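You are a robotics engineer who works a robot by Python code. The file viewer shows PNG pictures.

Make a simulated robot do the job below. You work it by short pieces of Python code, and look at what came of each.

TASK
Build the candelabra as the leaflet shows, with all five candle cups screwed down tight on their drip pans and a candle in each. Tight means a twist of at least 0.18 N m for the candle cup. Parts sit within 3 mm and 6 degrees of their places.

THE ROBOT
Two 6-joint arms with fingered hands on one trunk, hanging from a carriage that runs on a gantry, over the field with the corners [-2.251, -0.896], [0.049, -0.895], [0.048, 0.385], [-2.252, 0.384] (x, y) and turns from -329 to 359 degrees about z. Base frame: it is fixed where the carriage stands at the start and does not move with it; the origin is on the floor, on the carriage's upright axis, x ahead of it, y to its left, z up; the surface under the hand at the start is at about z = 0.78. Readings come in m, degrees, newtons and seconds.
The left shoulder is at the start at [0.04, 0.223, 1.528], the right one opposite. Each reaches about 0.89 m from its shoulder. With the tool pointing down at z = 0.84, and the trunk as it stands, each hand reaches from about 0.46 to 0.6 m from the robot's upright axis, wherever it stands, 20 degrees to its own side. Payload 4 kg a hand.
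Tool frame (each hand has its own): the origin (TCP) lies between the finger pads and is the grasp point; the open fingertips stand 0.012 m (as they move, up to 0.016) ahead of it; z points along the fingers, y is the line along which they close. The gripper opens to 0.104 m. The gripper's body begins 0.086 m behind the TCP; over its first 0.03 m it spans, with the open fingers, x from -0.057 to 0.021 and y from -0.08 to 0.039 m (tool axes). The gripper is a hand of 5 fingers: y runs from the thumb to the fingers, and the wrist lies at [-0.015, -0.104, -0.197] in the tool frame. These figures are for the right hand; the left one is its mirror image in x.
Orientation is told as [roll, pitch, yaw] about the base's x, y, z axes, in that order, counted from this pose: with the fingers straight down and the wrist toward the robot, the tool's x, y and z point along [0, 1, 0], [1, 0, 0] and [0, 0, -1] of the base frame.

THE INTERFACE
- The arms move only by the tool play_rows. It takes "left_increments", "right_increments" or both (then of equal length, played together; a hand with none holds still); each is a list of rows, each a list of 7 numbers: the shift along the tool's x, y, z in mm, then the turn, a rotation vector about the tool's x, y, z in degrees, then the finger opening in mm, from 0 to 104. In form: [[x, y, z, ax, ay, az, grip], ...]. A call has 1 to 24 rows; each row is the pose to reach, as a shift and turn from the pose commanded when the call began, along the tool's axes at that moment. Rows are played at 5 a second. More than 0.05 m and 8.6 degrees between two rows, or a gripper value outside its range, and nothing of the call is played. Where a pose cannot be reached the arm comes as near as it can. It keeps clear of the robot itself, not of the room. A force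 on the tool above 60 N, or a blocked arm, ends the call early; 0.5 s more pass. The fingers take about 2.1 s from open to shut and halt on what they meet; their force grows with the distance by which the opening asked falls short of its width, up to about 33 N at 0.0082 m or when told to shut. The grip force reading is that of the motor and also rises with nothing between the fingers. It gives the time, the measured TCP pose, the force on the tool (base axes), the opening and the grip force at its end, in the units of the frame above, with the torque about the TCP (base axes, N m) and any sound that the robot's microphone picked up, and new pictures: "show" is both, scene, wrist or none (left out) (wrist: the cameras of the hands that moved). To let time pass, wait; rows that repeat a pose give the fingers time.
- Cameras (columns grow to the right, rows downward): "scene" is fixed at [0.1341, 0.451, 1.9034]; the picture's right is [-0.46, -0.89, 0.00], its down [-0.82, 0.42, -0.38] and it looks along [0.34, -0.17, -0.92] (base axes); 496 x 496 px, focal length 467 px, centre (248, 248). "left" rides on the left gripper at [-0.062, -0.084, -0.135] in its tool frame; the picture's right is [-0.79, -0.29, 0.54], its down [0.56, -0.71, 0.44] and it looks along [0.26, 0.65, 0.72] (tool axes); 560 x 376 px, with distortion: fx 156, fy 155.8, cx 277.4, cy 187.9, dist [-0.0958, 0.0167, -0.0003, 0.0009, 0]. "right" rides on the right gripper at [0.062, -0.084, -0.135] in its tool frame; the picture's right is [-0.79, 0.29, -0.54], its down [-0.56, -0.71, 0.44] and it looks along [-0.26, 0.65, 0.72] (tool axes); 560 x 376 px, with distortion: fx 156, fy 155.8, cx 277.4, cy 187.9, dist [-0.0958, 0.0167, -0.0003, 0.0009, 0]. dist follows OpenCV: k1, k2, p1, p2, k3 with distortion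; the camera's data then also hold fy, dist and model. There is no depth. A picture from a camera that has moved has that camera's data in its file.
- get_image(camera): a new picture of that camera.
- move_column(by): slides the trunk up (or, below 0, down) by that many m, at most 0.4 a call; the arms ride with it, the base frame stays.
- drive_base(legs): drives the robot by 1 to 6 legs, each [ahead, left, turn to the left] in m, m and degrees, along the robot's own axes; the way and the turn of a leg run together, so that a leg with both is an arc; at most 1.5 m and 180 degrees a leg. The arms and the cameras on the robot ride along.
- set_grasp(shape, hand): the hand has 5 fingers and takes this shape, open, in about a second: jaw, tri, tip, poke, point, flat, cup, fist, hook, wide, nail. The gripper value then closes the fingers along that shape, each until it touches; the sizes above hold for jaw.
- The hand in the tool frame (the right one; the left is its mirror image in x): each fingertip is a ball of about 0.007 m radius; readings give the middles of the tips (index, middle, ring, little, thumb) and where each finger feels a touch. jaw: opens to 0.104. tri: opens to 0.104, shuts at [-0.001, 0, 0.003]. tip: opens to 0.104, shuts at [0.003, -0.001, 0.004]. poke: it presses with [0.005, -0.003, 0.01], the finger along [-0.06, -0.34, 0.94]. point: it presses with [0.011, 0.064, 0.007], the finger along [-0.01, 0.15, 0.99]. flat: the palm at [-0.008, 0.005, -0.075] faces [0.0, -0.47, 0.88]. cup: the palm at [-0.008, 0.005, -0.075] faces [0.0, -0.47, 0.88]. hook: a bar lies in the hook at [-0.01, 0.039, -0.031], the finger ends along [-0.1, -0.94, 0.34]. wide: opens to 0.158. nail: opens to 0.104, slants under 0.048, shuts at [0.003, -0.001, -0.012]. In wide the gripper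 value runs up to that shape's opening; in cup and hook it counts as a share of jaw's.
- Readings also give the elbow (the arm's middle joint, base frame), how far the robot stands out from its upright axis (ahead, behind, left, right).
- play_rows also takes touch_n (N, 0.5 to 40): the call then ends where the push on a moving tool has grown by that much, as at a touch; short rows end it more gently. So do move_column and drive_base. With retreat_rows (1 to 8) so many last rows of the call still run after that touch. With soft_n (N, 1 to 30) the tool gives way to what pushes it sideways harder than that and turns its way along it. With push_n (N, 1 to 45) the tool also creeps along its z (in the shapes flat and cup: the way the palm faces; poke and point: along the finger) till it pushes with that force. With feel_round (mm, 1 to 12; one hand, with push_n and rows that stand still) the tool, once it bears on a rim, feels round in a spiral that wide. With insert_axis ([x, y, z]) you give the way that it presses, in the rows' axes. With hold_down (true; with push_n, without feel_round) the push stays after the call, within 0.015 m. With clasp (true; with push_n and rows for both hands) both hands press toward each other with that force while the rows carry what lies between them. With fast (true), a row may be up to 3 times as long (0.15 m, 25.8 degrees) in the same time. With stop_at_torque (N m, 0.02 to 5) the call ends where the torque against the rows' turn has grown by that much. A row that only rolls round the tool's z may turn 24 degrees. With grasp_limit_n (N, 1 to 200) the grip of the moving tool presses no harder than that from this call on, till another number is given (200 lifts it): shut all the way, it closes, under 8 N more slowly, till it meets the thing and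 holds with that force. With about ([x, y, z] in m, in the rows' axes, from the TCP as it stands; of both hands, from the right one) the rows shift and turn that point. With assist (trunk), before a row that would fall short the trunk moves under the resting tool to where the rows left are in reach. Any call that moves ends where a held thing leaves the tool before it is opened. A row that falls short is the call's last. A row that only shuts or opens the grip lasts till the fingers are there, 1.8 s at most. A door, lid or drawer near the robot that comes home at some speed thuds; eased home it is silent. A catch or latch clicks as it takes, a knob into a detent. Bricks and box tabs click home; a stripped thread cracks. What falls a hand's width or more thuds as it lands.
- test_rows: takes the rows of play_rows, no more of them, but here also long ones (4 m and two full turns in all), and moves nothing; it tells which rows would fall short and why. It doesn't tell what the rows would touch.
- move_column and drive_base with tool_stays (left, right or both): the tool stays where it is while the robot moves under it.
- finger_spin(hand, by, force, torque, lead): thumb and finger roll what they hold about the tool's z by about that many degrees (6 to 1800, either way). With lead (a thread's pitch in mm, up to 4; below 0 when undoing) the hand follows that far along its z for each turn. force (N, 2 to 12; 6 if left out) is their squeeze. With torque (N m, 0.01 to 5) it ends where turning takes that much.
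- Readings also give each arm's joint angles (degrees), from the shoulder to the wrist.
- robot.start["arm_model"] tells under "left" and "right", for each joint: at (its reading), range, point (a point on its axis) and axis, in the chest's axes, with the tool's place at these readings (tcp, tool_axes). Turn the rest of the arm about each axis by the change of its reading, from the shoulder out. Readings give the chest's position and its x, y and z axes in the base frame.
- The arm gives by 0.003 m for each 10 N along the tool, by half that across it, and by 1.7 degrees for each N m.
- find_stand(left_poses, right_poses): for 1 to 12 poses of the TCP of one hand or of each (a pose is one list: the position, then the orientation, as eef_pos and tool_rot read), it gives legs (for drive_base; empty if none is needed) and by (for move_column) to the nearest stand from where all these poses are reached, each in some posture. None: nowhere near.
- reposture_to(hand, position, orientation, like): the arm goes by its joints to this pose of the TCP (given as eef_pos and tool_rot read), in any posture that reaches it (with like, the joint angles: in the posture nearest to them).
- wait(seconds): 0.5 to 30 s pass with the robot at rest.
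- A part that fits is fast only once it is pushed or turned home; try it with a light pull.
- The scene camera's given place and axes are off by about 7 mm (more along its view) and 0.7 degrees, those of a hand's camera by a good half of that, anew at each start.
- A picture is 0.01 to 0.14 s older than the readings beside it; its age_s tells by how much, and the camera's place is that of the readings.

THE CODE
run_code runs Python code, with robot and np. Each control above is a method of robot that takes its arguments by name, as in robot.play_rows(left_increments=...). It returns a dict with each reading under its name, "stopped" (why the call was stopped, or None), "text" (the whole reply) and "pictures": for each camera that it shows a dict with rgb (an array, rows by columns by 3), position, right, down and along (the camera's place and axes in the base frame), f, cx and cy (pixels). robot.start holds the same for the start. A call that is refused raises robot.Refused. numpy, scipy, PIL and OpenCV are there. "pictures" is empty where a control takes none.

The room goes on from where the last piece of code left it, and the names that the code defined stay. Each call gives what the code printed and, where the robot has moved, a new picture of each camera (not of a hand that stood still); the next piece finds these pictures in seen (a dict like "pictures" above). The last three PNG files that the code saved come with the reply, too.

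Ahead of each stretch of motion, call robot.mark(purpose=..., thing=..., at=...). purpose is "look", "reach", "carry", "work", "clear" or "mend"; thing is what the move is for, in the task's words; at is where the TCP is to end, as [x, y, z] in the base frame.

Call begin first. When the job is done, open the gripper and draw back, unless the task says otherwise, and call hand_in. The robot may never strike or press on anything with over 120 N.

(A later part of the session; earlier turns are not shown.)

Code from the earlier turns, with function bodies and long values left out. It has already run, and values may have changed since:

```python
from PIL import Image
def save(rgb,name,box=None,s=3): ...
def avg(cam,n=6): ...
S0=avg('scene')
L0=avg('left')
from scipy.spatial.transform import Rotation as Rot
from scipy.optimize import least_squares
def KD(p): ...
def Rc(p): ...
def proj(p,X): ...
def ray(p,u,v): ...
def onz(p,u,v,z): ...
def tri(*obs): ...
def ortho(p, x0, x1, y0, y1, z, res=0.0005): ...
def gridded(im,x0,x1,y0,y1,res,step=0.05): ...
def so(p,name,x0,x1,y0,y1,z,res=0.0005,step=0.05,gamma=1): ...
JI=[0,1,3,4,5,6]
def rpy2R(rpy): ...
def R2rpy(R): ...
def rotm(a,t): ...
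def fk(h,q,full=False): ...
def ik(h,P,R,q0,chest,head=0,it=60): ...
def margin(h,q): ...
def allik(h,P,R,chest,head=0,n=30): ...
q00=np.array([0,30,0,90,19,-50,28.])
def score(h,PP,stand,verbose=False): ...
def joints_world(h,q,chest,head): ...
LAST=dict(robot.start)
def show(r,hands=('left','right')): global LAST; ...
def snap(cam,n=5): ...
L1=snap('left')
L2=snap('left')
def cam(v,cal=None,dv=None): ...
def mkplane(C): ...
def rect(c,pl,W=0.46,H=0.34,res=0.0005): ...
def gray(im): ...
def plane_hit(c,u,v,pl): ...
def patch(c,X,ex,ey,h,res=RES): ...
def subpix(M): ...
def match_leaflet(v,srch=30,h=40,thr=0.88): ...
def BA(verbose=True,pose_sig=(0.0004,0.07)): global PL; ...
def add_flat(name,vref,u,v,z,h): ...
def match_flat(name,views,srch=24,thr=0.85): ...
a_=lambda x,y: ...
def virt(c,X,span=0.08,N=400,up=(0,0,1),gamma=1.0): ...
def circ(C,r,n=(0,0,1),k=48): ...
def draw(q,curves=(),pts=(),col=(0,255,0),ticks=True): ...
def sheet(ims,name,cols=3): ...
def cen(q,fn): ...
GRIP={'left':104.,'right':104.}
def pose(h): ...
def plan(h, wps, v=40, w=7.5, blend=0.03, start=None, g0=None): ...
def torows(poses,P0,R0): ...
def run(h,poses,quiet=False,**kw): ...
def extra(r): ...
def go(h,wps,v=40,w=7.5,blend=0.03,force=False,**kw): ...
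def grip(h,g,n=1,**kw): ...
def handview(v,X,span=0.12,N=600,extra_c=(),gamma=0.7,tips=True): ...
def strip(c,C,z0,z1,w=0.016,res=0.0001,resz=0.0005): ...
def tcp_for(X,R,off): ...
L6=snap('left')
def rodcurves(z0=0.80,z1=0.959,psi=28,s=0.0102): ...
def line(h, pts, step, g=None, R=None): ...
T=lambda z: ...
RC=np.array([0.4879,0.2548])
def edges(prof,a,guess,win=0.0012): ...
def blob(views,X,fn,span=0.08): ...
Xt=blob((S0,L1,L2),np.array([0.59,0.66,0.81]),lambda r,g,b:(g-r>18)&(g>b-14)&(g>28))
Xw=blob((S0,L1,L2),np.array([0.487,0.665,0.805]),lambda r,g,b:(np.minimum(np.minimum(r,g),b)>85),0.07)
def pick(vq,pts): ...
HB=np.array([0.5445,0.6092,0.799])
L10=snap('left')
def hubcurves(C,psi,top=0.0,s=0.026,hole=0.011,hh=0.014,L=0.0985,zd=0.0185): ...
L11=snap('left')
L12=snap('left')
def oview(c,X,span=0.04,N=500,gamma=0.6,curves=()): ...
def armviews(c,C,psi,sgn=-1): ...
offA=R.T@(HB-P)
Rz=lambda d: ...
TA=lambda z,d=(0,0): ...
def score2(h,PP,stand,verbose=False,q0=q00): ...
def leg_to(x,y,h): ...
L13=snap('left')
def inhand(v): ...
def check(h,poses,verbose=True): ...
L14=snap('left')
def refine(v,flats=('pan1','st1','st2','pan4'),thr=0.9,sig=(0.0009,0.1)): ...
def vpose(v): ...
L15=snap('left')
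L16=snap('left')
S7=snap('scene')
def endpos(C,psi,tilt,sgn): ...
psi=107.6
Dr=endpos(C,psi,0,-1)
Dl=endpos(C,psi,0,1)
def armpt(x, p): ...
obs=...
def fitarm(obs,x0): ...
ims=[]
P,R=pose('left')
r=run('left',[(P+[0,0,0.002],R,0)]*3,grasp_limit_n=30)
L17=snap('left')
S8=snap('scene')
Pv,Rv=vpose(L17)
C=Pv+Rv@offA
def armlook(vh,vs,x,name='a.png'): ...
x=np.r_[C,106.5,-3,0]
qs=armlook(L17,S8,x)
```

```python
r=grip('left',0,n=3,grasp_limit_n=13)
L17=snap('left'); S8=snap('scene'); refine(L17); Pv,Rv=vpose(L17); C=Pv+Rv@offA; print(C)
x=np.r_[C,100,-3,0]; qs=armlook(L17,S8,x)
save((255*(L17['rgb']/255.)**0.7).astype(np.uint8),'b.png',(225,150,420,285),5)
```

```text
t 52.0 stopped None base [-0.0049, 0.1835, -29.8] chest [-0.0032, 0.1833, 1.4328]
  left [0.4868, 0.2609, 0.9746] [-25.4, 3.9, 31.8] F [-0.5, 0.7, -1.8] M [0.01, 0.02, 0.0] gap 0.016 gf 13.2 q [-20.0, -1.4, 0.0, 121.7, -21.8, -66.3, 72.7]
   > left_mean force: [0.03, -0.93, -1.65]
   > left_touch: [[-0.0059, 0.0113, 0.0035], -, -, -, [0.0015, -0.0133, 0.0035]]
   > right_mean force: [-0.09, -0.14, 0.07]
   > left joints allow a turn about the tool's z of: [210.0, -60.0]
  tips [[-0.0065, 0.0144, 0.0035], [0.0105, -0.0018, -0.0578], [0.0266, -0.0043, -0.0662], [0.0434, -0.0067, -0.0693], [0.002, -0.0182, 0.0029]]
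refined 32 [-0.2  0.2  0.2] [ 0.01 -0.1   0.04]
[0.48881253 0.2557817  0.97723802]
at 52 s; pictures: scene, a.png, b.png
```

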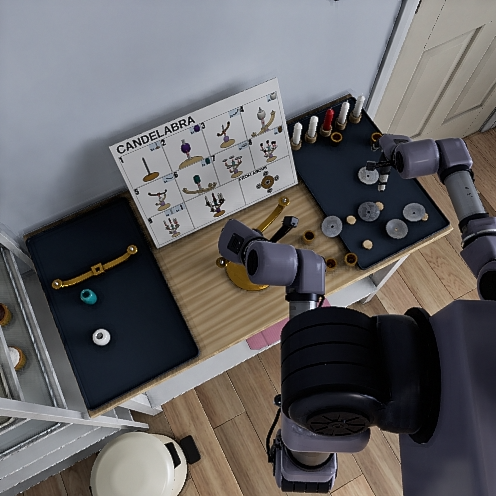

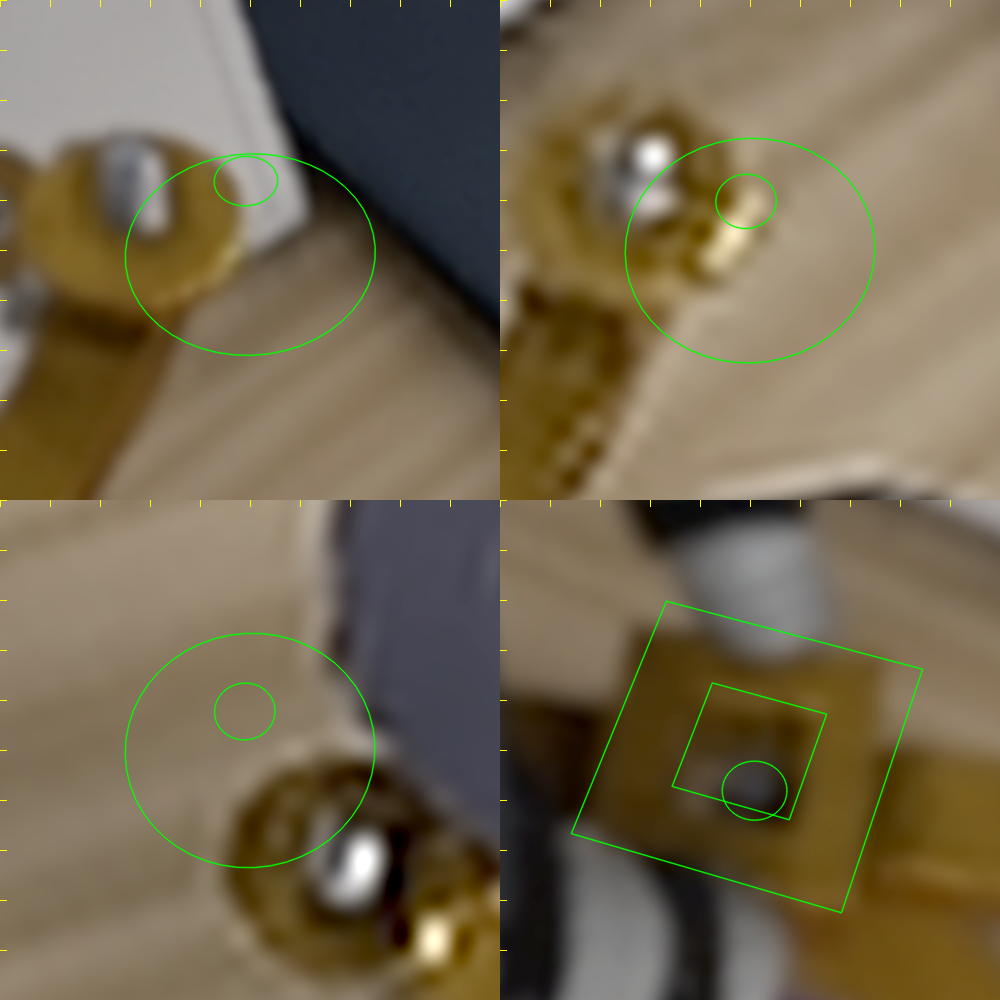

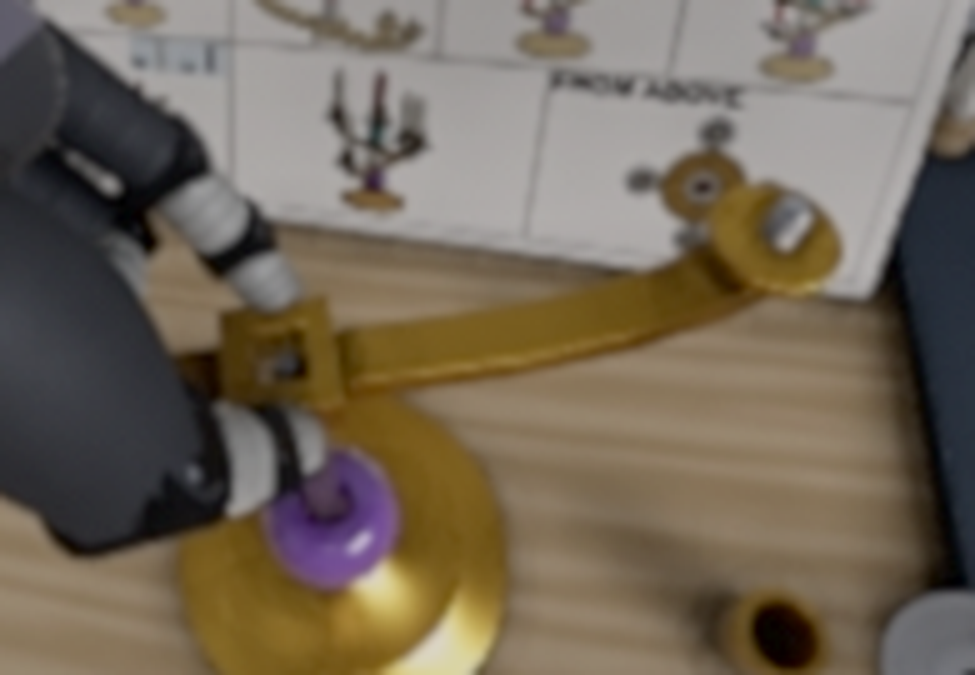

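```python
obs=[(qs[0],[-0.0985,0,0.0185],(131,215),3),(qs[0],[-0.0985,0,0.0295],(130,150),6),(qs[1],[-0.0985,0,0.0185],(122,192),7),(qs[1],[-0.0985,0,0.0295],(143,160),10),
     (qs[2],[0.0985,0,0.0185],(352,365),7),(qs[2],[0.0985,0,0.0295],(352,340),10),(qs[3],[0,0,0],(243,266),4)]
xa=fitarm(obs,np.r_[C,106,-3,0]); qs=armlook(L17,S8,xa)
# same check for the arm as it lay on the tray
qs0=armlook(L10,S0,np.r_[HB,90,0,0],'b.png')
```

```text
[  0.4878   0.256    0.976  110.0779   0.6632  -0.2278] +- [5.0000e-04 3.0000e-04 8.0000e-04 2.4300e-01 5.0020e-01 1.2769e+00] [ 0.9  0.6 -0.2 -0.4  0.5  0.2 -1.7 -2.   0.   1.2  0.3 -0.7 -0.2 -0.8
 -0.8]
at 52 s; pictures: a.png, b.png
```

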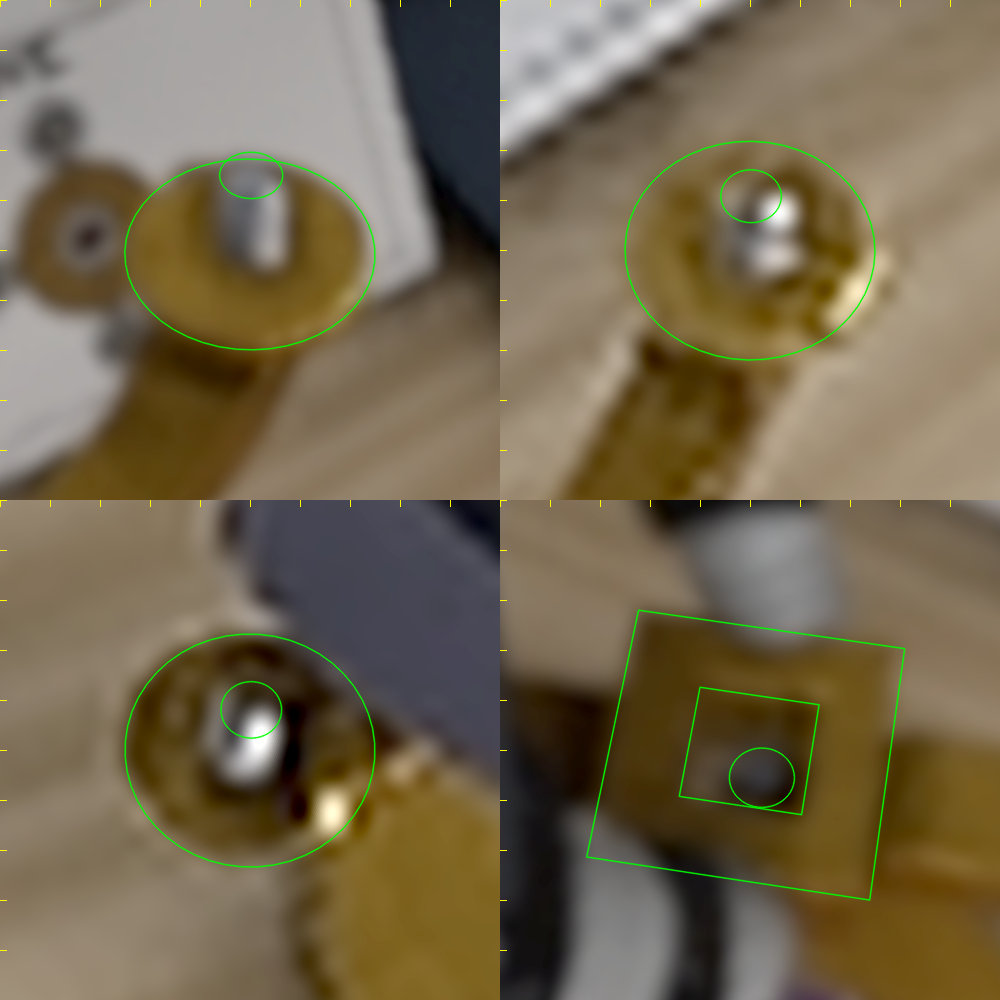

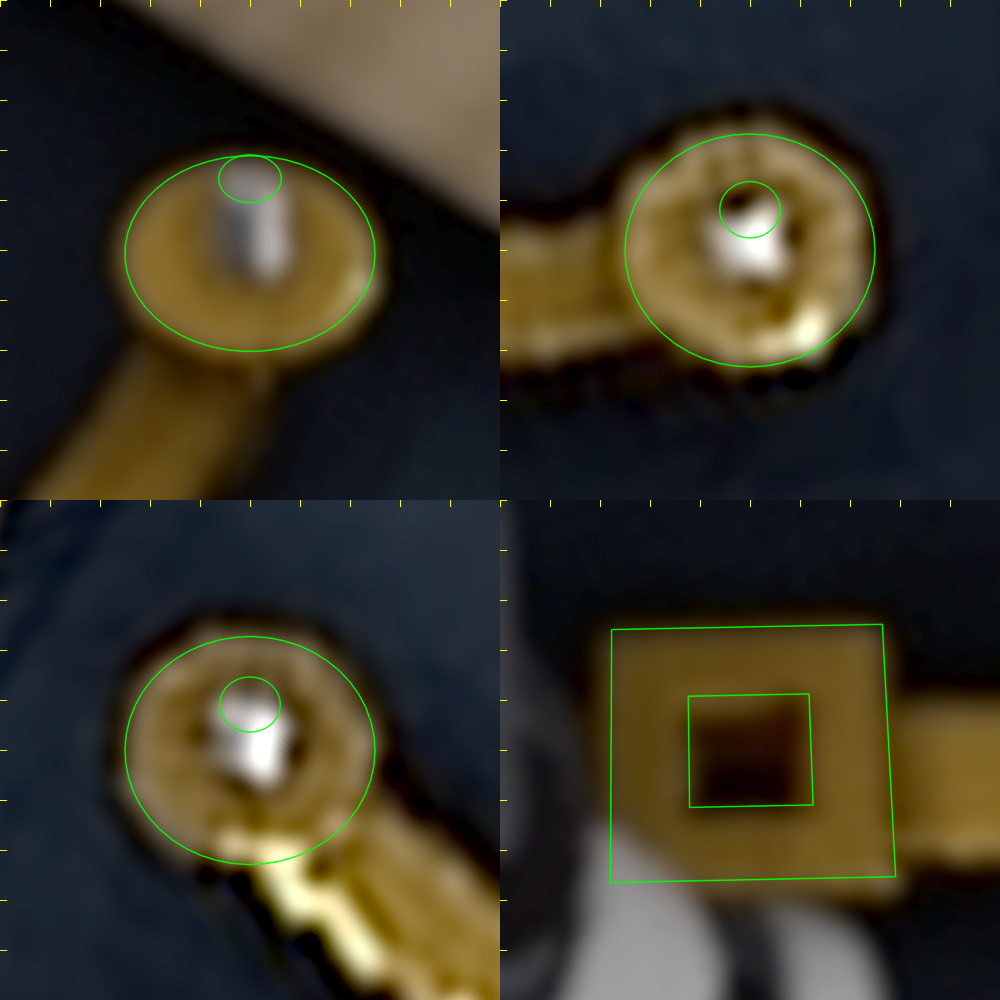

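```python
robot.mark(purpose='carry',thing='first arm',at=list(TA(0.869)))
def about(h,C,d,rv,g=None):
    # pose after shifting point C by d and turning (world rotvec, deg) about it
    P,R=pose(h); Q=Rot.from_rotvec(rv,degrees=True).as_matrix()
    return (np.array(C)+d+Q@(P-C),Q@R,GRIP[h] if g is None else g)
P,R=pose('left'); Cm=P+R@offA
dx=np.array([0.0001,-0.0012,0])
ps=[about('left',Cm,dx,[0,0,2.2])]*2+[about('left',Cm,dx+[0,0,-0.0012*k],[0,0,2.2]) for k in range(1,9)]
r=run('left',ps,touch_n=3); print(r['left_fingertips'])
L18=snap('left'); S9=snap('scene'); refine(L18); Pv,Rv=vpose(L18); C=Pv+Rv@offA; print(C)
qs=armlook(L18,S9,np.r_[RC,C[2]-0.001,112.3,0,0])
```

```text
t 54.3 stopped None base [-0.005, 0.1835, -29.8] chest [-0.0029, 0.1832, 1.4328]
  left [0.4856, 0.2596, 0.9644] [-25.4, 3.8, 33.9] F [1.3, -0.9, -1.7] M [0.0, -0.04, 0.03] gap 0.016 gf 13.3 q [-19.9, -3.0, 0.0, 119.5, -24.3, -64.8, 74.9]
   > left_touch: [[-0.006, 0.0103, 0.0029], -, -, -, [0.0016, -0.0127, 0.0033]]
   > left joints allow a turn about the tool's z of: [210.0, -70.0]
[[-0.0065, 0.0144, 0.0035], [0.0105, -0.0018, -0.0578], [0.0266, -0.0043, -0.0662], [0.0434, -0.0067, -0.0693], [0.0026, -0.0179, 0.0027]]
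refined 31 [ 0.8 -0.6  0.6] [-0.03 -0.09 -0.04]
[0.4888381  0.25369334 0.96742755]
at 54 s; pictures: scene, left, a.png
```

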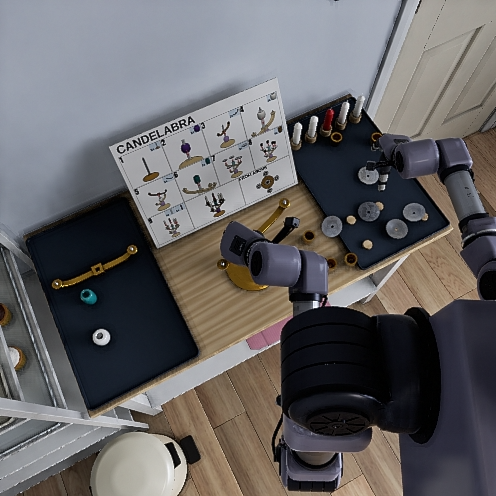

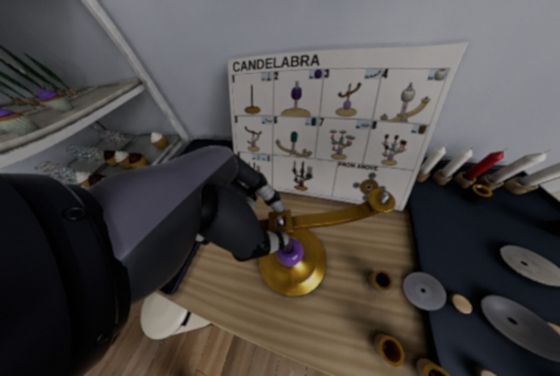

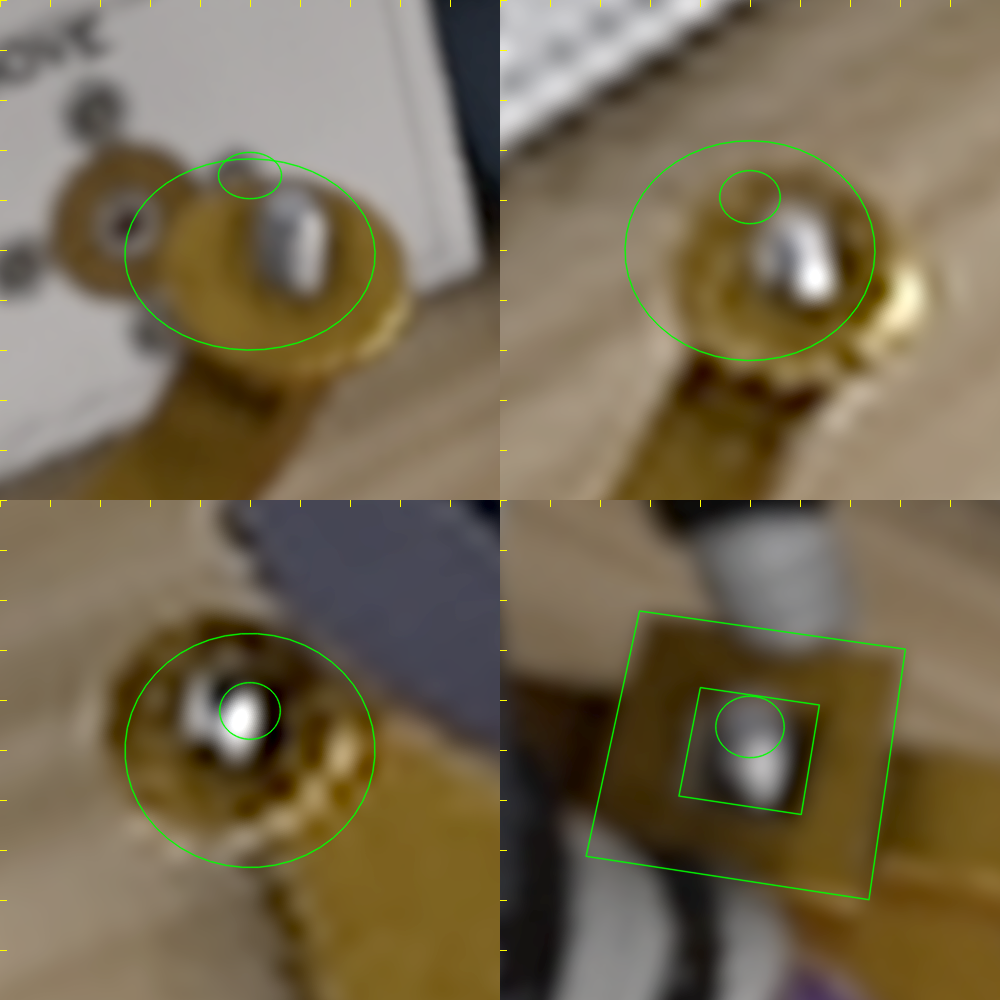

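```python
P,R=pose('left')
ps=line('left',[P+[0.0003,0,-0.108]],5); check('left',ps)
r=run('left',ps,touch_n=4.5,soft_n=1.5); print(r['left_fingertips'])
L19=snap('left'); S10=snap('scene'); refine(L19); Pv,Rv=vpose(L19); C=Pv+Rv@offA; print(C)
qs=armlook(L19,S10,np.r_[RC,C[2]-0.001,110.5,0,0])
```

```text
check n=22 margin 20 maxdq 1 min|q6| 46 q2 -3..-1 rack 0.49 err 0.0000 [-19.  -1.   0.  98. -30. -46.  87.]
t 59.1 stopped stopped in row 22 (left hand): the force on the tool changed by as much as was asked; the commanded pose now lies on the row's line, as far along as the tool got base [-0.005, 0.1835, -29.8] chest [-0.0031, 0.1833, 1.4328]
  left [0.4876, 0.259, 0.8684] [-25.4, 3.9, 33.9] F [-0.1, -0.1, -1.2] M [-0.01, 0.03, -0.02] gap 0.0166 gf 12.9 q [-19.7, -1.5, 0.0, 100.3, -28.9, -48.0, 85.6]
   > left_touch: [[-0.0056, 0.0108, 0.0037], -, -, -, [0.0021, -0.0129, 0.0024]]
   > left joints allow a turn about the tool's z of: [230.0, -100.0]
   > stopped in row 22 (left hand): the force on the tool changed by as much as was asked; the commanded pose now lies on the row's line, as far along as the tool got
[[-0.0065, 0.0144, 0.0035], [0.0105, -0.0018, -0.0578], [0.0266, -0.0043, -0.0662], [0.0434, -0.0067, -0.0693], [0.0026, -0.0179, 0.0027]]
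refined 25 [-0.7 -0.3  0.1] [ 0.04 -0.09 -0.  ]
[0.48930318 0.25344453 0.87090935]
at 59 s; pictures: scene, left, a.png
```

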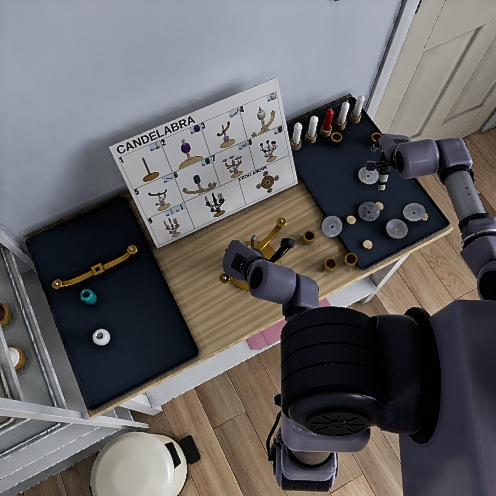

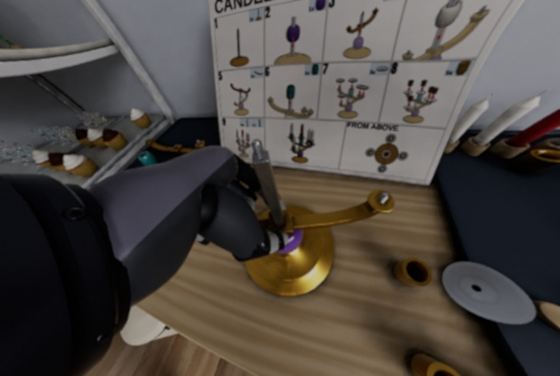

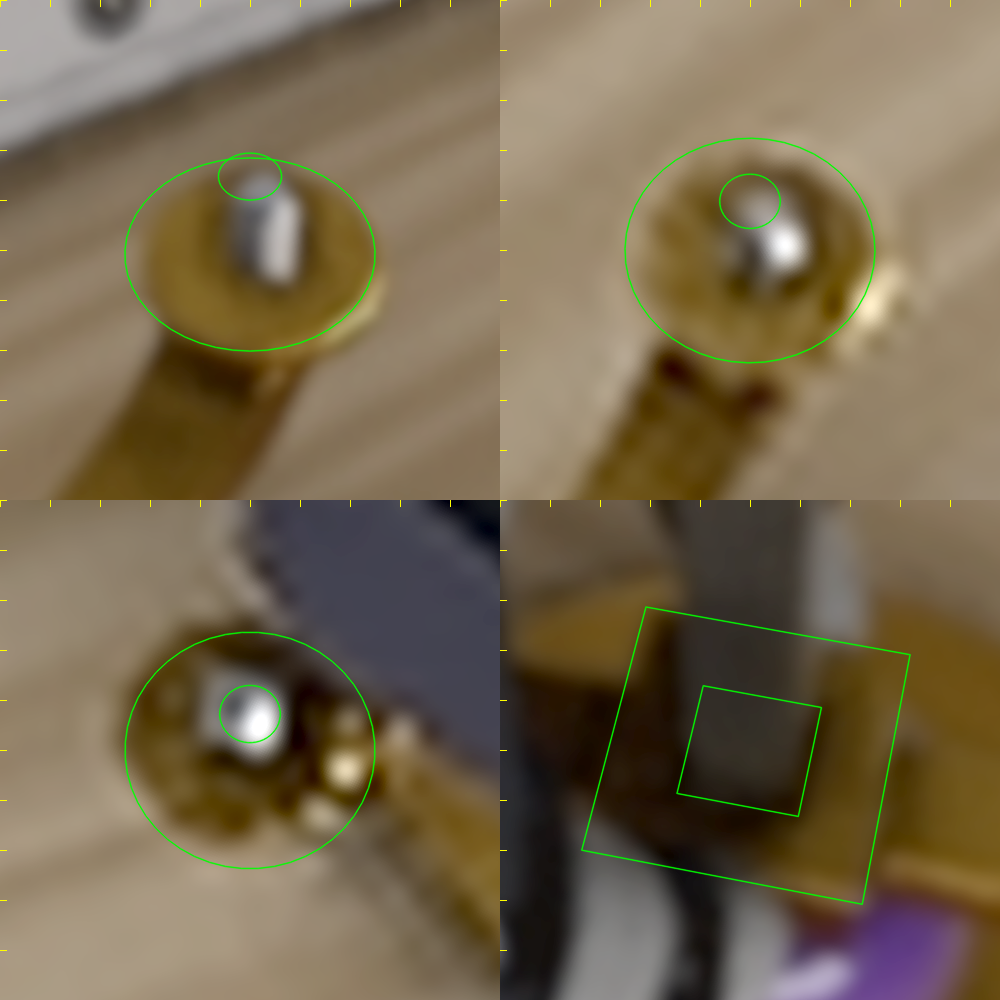

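```python
ch=np.array(LAST['chest position']); hd=LAST['robot x, y, heading'][2]; qn=np.array(LAST['left_joint angles'])
for roll in (-25,0):
  for yaw in (-10,0,10,20,30,40,50):
    s=''
    for z in (0.805,0.87):
        q,e=ik('left',[*Xw[:2],z],rpy2R([roll,0,yaw]),qn if yaw>10 else q00,ch,hd); w=joints_world('left',q,ch,hd); s+=' %s e%.3f el%s wr%s'%(np.round(q[JI]).astype(int),e,np.round(w[2],2),np.round(w[4],2))
    print(roll,yaw,s)
# the rack's front post
sheet([draw(virt(cam(v),[0.37,0.81,0.95],0.4,500,gamma=0.7),[np.array([[0.37,0.81,0.7],[0.37,0.81,1.2]])]) for v in (S0,L0,L2,L6)],'a.png',2)
```

```text
-25 -10  [-16  52  33 141 -50 -70] e0.012 el[0.25 0.61 1.22] wr[0.39 0.76 0.98] [-33  51  41 -20  47  97] e0.000 el[0.2  0.64 1.24] wr[0.4  0.77 1.04]
-25 0  [-20  53  37 148 -41 -67] e0.000 el[0.24 0.62 1.23] wr[0.38 0.76 0.98] [-42  52  54  -6  33  96] e0.000 el[0.18 0.65 1.25] wr[0.38 0.76 1.04]
-25 10  [-28  54  48 157 -27 -63] e0.000 el[0.22 0.63 1.24] wr[0.37 0.74 0.98] [-49  54  68  19  18  81] e0.000 el[0.16 0.66 1.28] wr[0.37 0.74 1.04]
-25 20  [-33  41  52   2  18  91] e0.000 el[0.16 0.61 1.2 ] wr[0.36 0.72 0.98] [ -56   75   66 -137  -16  172] e0.339 el[0.26 0.67 1.36] wr[0.39 0.71 1.08]
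-25 30  [-37  41  66  34   3  67] e0.031 el[0.14 0.62 1.21] wr[0.35 0.69 0.97] [ -57   70   66 -116  -14  172] e0.281 el[0.23 0.68 1.34] wr[0.37 0.7  1.07]
-25 40  [ -39   56   57 -130   -4  172] e0.286 el[0.2  0.65 1.26] wr[0.37 0.68 1.  ] [-56  62  68 -83 -14 172] e0.160 el[0.19 0.68 1.31] wr[0.35 0.68 1.05]
-25 50  [-38  43  57 -69 -11 172] e0.059 el[0.15 0.63 1.22] wr[0.35 0.64 0.98] [-53  53  77 -44 -22 172] e0.016 el[0.15 0.67 1.29] wr[0.35 0.64 1.04]
0 -10  [-38  50  73  63  -5   1] e0.000 el[0.18 0.64 1.24] wr[0.39 0.69 1.  ] [-53  57  76   5   2  69] e0.027 el[0.17 0.67 1.3 ] wr[0.39 0.69 1.06]
0 0  [-37  45  68  13  -4  54] e0.000 el[0.16 0.63 1.22] wr[0.38 0.68 1.  ] [-53  59  71 -39  -1 122] e0.030 el[0.18 0.67 1.3 ] wr[0.38 0.68 1.06]
0 10  [-37  44  66 -12  -8  85] e0.000 el[0.15 0.63 1.22] wr[0.38 0.66 1.  ] [-55  60  75 -42 -10 136] e0.000 el[0.19 0.68 1.31] wr[0.38 0.66 1.07]
0 20  [-37  43  69 -11 -17  91] e0.000 el[0.15 0.62 1.21] wr[0.38 0.64 1.  ] [-54  58  83 -17 -22 116] e0.000 el[0.17 0.67 1.3 ] wr[0.38 0.64 1.07]
0 30  [-35  42  72  -9 -27  96] e0.000 el[0.15 0.62 1.21] wr[0.39 0.62 1.  ] [-51  56  87  -8 -32 113] e0.000 el[0.17 0.67 1.29] wr[0.39 0.62 1.07]
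0 40  [-34  41  73  -7 -36 100] e0.000 el[0.15 0.61 1.2 ] wr[0.4  0.61 1.  ] [-48  54  89  -2 -42 113] e0.000 el[0.17 0.66 1.28] wr[0.4  0.61 1.07]
0 50  [-31  39  74  -5 -44 104] e0.000 el[0.15 0.6  1.19] wr[0.41 0.59 1.  ] [-45  53  90   2 -51 115] e0.000 el[0.17 0.66 1.26] wr[0.41 0.59 1.07]
at 59 s; pictures: a.png
```

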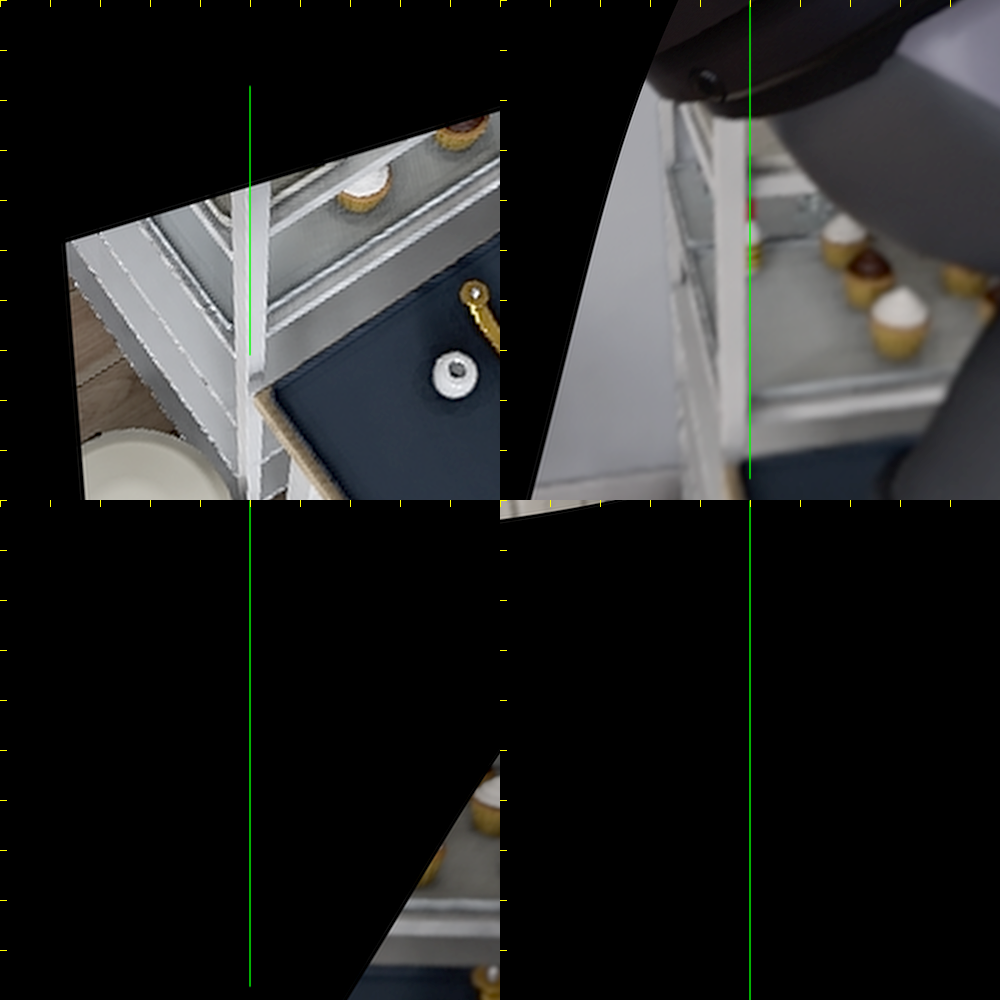

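```python
def check(h,poses,verbose=True):
    q=np.array(LAST[h+'_joint angles']); ch=np.array(LAST['chest position']); hd=LAST['robot x, y, heading'][2]; mm=99; dq=0; worst=0; s6=99; rack=9; q2m=99; q2M=-99
    for P,R,g in poses:
        q2,e=ik(h,P,R,q,ch,hd); dq=max(dq,np.abs(q2-q).max()); q=q2; mm=min(mm,margin(h,q)); worst=max(worst,e); s6=min(s6,abs(q[5])); q2m=min(q2m,q[1]); q2M=max(q2M,q[1])
        w=joints_world(h,q,ch,hd)[2:]; w=np.r_[w,[(w[1]+w[2])/2]]
        rack=min(rack,np.hypot(np.maximum(0,0.335-w[:,0]),np.maximum(0,0.765-w[:,1])).min())
    if verbose: print('check n=%d margin %.0f maxdq %.0f min|q6| %.0f q2 %.0f..%.0f rack %.2f err %.4f'%(len(poses),mm,dq,s6,q2m,q2M,rack,worst),np.round(q))
    return worst<1e-3 and mm>1.5 and dq<35 and rack>0.08
P,R=pose('left')
robot.mark(purpose='clear',thing='first arm',at=list(P-0.06*R[:,2]))
r=run('left',[(P,R,30),(P,R,44),(P,R,46)]); print(r['left_fingertips'])
Rw=rpy2R([0,0,35])
robot.mark(purpose='reach',thing='white bead',at=[*Xw[:2],0.806])
r=go('left',[(P-0.065*R[:,2],R,50),(np.array([0.49,0.40,0.96]),rpy2R([-10,0,35]),70),(np.array([0.49,0.56,0.915]),Rw,90),(np.array([*Xw[:2],0.865]),Rw,100)],v=42)
if r and not r['stopped']:
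    r=robot.set_grasp(shape='tri',hand='left'); GRIP['left']=104; show(r,('left',)); print(r['left_fingertips'])
L20=snap('left'); S11=snap('scene')
```

```text
t 61.2 stopped None base [-0.005, 0.1835, -29.8] chest [-0.0031, 0.1833, 1.4329]
  left [0.4875, 0.2591, 0.8684] [-25.4, 3.8, 33.9] F [0.1, 0.7, -0.1] M [0.0, 0.02, 0.02] gap 0.0462 gf 0.1 q [-19.8, -1.5, 0.0, 100.3, -29.0, -47.9, 85.6]
   > left_mean force: [-0.17, -0.12, -0.01]
   > right_mean force: [0.22, 0.01, -0.11]
   > left joints allow a turn about the tool's z of: [230.0, -100.0]
[[-0.0081, 0.0281, 0.0038], [0.0101, -0.0039, -0.0475], [0.0264, -0.0068, -0.056], [0.042, -0.0101, -0.0613], [0.0001, -0.0316, 0.0029]]
check n=13 margin 16 maxdq 9 min|q6| 37 q2 -1..56 rack 0.13 err 0.0000 [-49.  54.   0.  87.  -5. -37. 111.]
t 64.3 stopped None base [-0.005, 0.1835, -29.8] chest [-0.0031, 0.1832, 1.4329]
  left [0.486, 0.6632, 0.8623] [-0.1, 0.1, 34.8] F [0.9, -0.3, 0.7] M [0.02, -0.01, -0.01] gap 0.0975 gf 0.1 q [-48.6, 53.4, 0.0, 86.1, -5.4, -35.8, 111.5]
   > left joints allow a turn about the tool's z of: [20.0, -140.0]
t 65.2 stopped None base [-0.0049, 0.1835, -29.8] chest [-0.003, 0.1833, 1.4329]
  left [0.4861, 0.663, 0.8625] [-0.1, 0.0, 34.8] F [0.1, -0.3, -0.9] M [0.02, 0.0, 0.0] gap 0.0983 gf 0.1 q [-48.6, 53.3, 0.0, 86.2, -5.5, -36.0, 111.5]
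[[-0.0116, 0.0579, 0.0028], [0.0103, 0.0556, 0.0039], [0.0264, -0.0068, -0.056], [0.042, -0.0101, -0.0613], [-0.0007, -0.0591, 0.0021]]
at 65 s; pictures: scene, left
```

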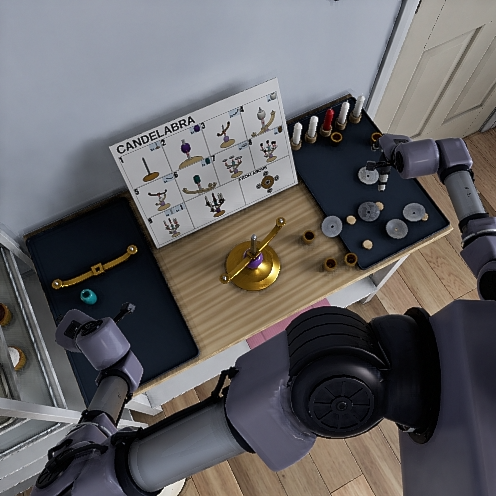

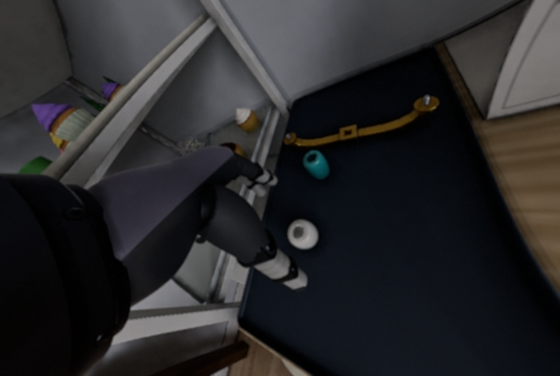

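```python
wf=lambda r,g,b:(np.minimum(np.minimum(r,g),b)>55)
Xw2=blob((S0,L2,L10,L20),Xw,wf,0.06)
Xt2=blob((S0,L1,L2,L20),Xt,lambda r,g,b:(g-r>14)&(g>b-10)&(g>20))
HA=np.array([0.6545,0.6093,0.799])
ims=[draw(virt(cam(L20),Xw2,0.06,500,gamma=0.6),[circ(Xw2,0.019),circ(Xw2+[0,0,0.015],0.008)],[Xw2]),draw(virt(cam(L20),Xt2,0.07,500,gamma=0.6),[circ(Xt2,0.016),circ(Xt2+[0,0,0.022],0.008),circ(Xt2-[0,0,0.022],0.012)],[Xt2])]
ims+=armviews(cam(L20),HA,90)+armviews(cam(L11),HA,90)
sheet(ims,'a.png',2)
C1=np.r_[RC,0.870]; so(cam(S11),'b.png',0.40,0.58,0.13,0.38,0.8885,0.00025,0.02,0.8)
```

```text
[0.4874 0.6613 0.8004] [array([-2.1,  4. ]), array([-2.3, -2.6]), array([-0.2,  1. ]), array([ 6.5, -0.1])] [[39.3, 41.2], [38.8, 43.2], [37.9, 39.4], [38.6, 41.4]]
[0.5938 0.6528 0.8062] [array([-2.1, -0.3]), array([1., 1.]), array([-1.9, -1.4]), array([2.9, 0.7])] [[34.4, 43.6], [36.4, 50.0], [34.0, 48.2], [34.6, 49.0]]
at 65 s; pictures: a.png, b.png
```

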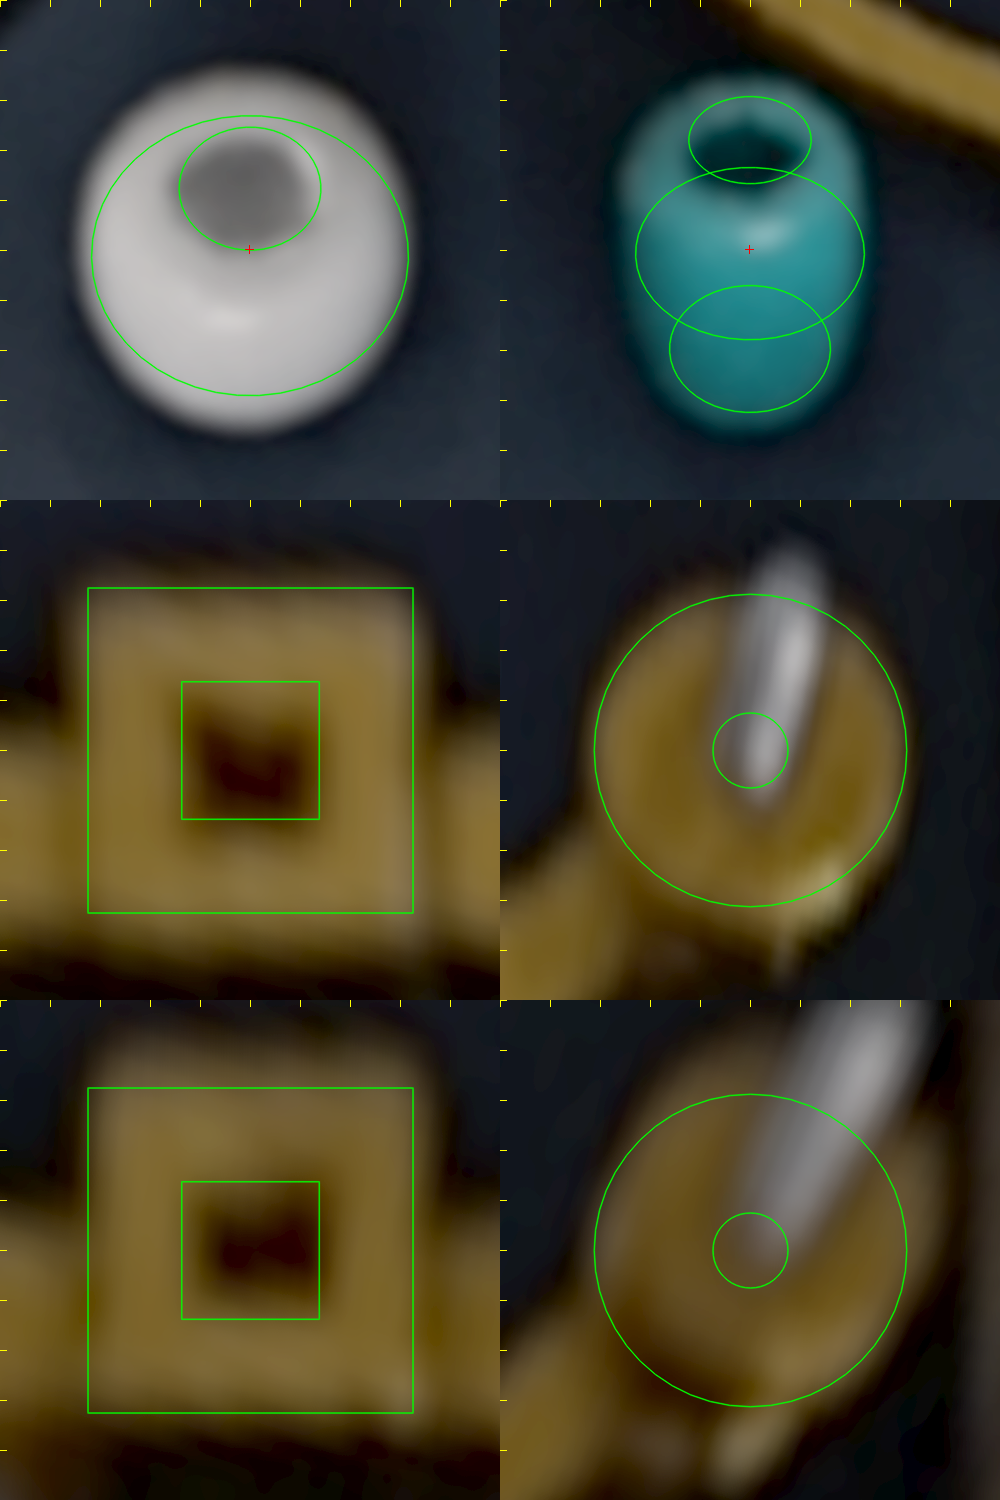

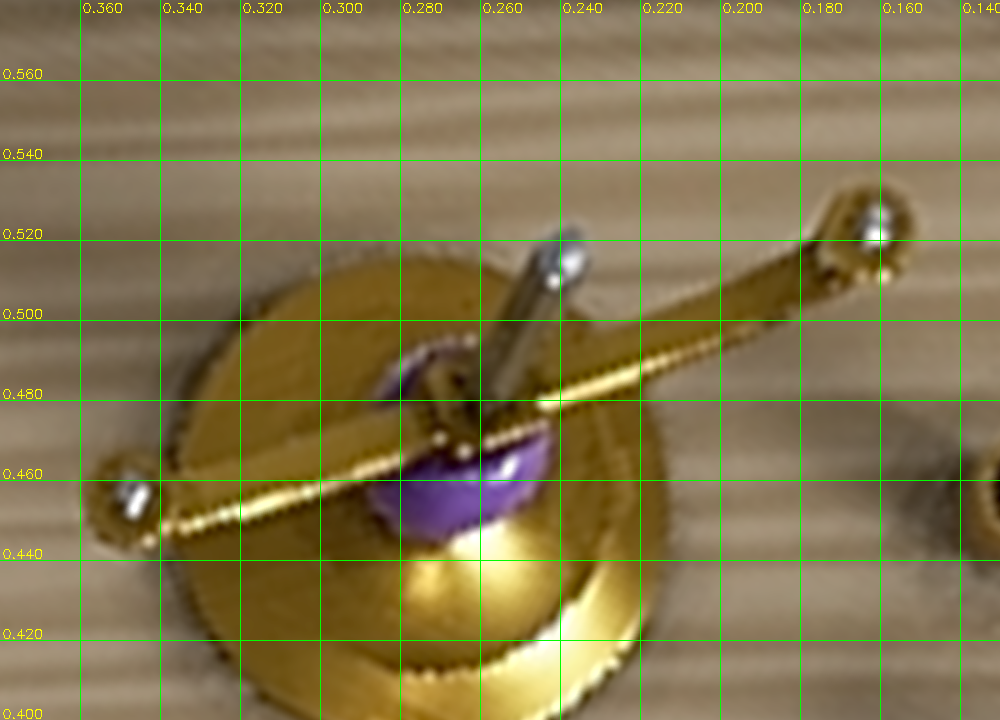

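```python
Xw=np.array([0.4872,0.6618,0.8003])
Pg=tcp_for(Xw+[0,0,0.0012],Rw,np.array([0.0005,0,0.0035]))
r=go('left',[(Pg+[0,0,0.025],Rw,62),(Pg,Rw,56)],v=16,blend=0.005)
L21=snap('left'); print(r['left_fingertips'])
q,im=handview(L21,Xw,0.1,600,extra_c=[circ(Xw,0.019),circ(Xw+[0,0,0.014],0.008)]); Image.fromarray(im).save('a.png')
P,R=pose('left'); print(R.T@(Xw-P))
```

```text
check n=6 margin 19 maxdq 4 min|q6| 31 q2 41..52 rack 0.13 err 0.0000 [-35.  41.   0.  73.  -8. -31.  98.]
t 66.9 stopped None base [-0.005, 0.1835, -29.8] chest [-0.0031, 0.1833, 1.4329]
  left [0.4879, 0.6601, 0.806] [0.0, 0.1, 34.8] F [-0.1, 1.1, -0.1] M [0.01, 0.02, 0.02] gap 0.0568 gf 0.5 q [-35.1, 41.3, 0.0, 73.0, -8.5, -31.2, 98.7]
   > left joints allow a turn about the tool's z of: [80.0, -120.0]
[[-0.0086, 0.0362, 0.0041], [0.0088, 0.0349, 0.004], [0.0264, -0.0068, -0.056], [0.042, -0.0101, -0.0613], [0.0, -0.036, 0.0033]]
[0.00179545 0.00040536 0.0056993 ]
at 67 s; pictures: scene, left, a.png
```

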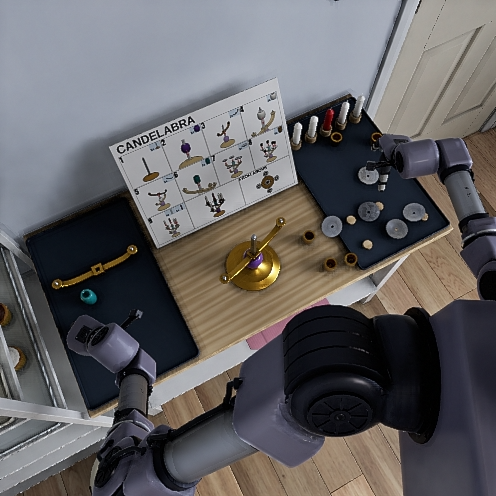

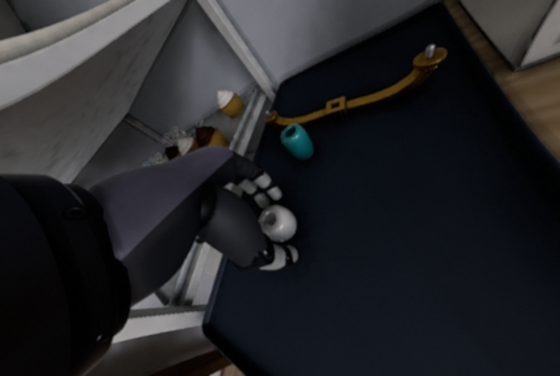

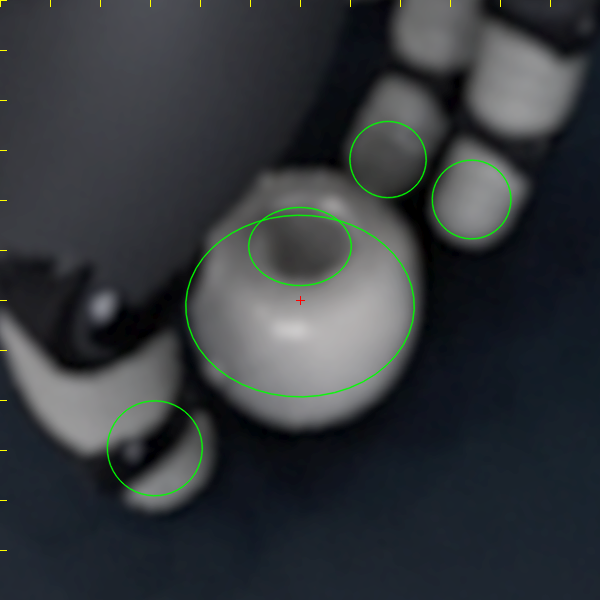

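```python
r=grip('left',0,grasp_limit_n=12)
L22=snap('left')
if r['left_grasp_force']>8:
    offw=np.array([0.0008,0.0002,0.0057])
    P,R=pose('left'); Rw2=rpy2R([0,0,-10])
    TW=lambda z:tcp_for([*RC,z],Rw2,offw)
    robot.mark(purpose='carry',thing='white bead',at=list(TW(0.89)))
    r=go('left',[(P+[0.003,-0.01,0.05],Rw,0),(np.array([0.52,0.52,0.90]),rpy2R([0,0,25]),0),(np.array([0.515,0.40,0.985]),rpy2R([0,0,5]),0),(TW(1.003)+[0.005,0.05,0],Rw2,0),(TW(0.995),Rw2,0)],v=42)
    L23=snap('left'); refine(L23); Pv,Rv=vpose(L23); B=Pv+Rv@offw; print(B)
    ims=[]
    for v in (L22,L23):
        Pv,Rv=vpose(v); B=Pv+Rv@offw
        ims.append(handview(v,B,0.1,600,extra_c=[circ(B,0.019),circ(B+[0,0,0.014],0.008)]+(rodcurves(0.87,psi=20,s=0.0095) if v is L23 else []))[1])
    sheet(ims,'a.png',2)
```

```text
t 68.6 stopped None base [-0.005, 0.1835, -29.8] chest [-0.0031, 0.1833, 1.4328]
  left [0.4878, 0.6601, 0.806] [-0.1, 0.0, 34.8] F [0.9, 0.5, -0.3] M [0.04, 0.0, 0.0] gap 0.0295 gf 12.2 q [-35.1, 41.3, 0.0, 73.0, -8.5, -31.2, 98.7]
   > left_mean force: [0.2, -0.02, 0.25]
   > left_touch: [[-0.0048, 0.0155, 0.0047], [0.009, 0.0161, 0.0037], -, -, [0.0026, -0.0189, 0.0037]]
   > right_mean force: [-0.16, -0.12, -0.37]
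   > left joints allow a turn about the tool's z of: [80.0, -120.0]
  tips [[-0.0071, 0.0206, 0.0047], [0.0099, 0.0211, 0.0038], [0.0253, -0.0068, -0.0601], [0.0423, -0.01, -0.0659], [0.0003, -0.0239, 0.0031]]
check n=14 margin 15 maxdq 13 min|q6| 33 q2 -0..50 rack 0.14 err 0.0000 [-12.  -0.   0. 126. -12. -79.  18.]
t 72.0 stopped None base [-0.0049, 0.1835, -29.8] chest [-0.0031, 0.1833, 1.4329]
  left [0.49, 0.2516, 1.0009] [-0.2, -0.2, -9.4] F [0.3, 0.0, -1.0] M [0.0, -0.01, -0.01] gap 0.0266 gf 11.8 q [-11.8, 0.0, 0.0, 125.6, -12.3, -78.7, 19.1]
   > left_touch: [[-0.0055, 0.0133, 0.0036], [0.009, 0.0161, 0.0044], -, -, [0.0006, -0.018, 0.0034]]
   > left joints allow a turn about the tool's z of: [120.0, -30.0]
refined 20 [-0.1  0.3  0.5] [ 0.01  0.05 -0.06]
[0.4901908  0.2526696  0.99567373]
at 72 s; pictures: scene, left, a.png
```

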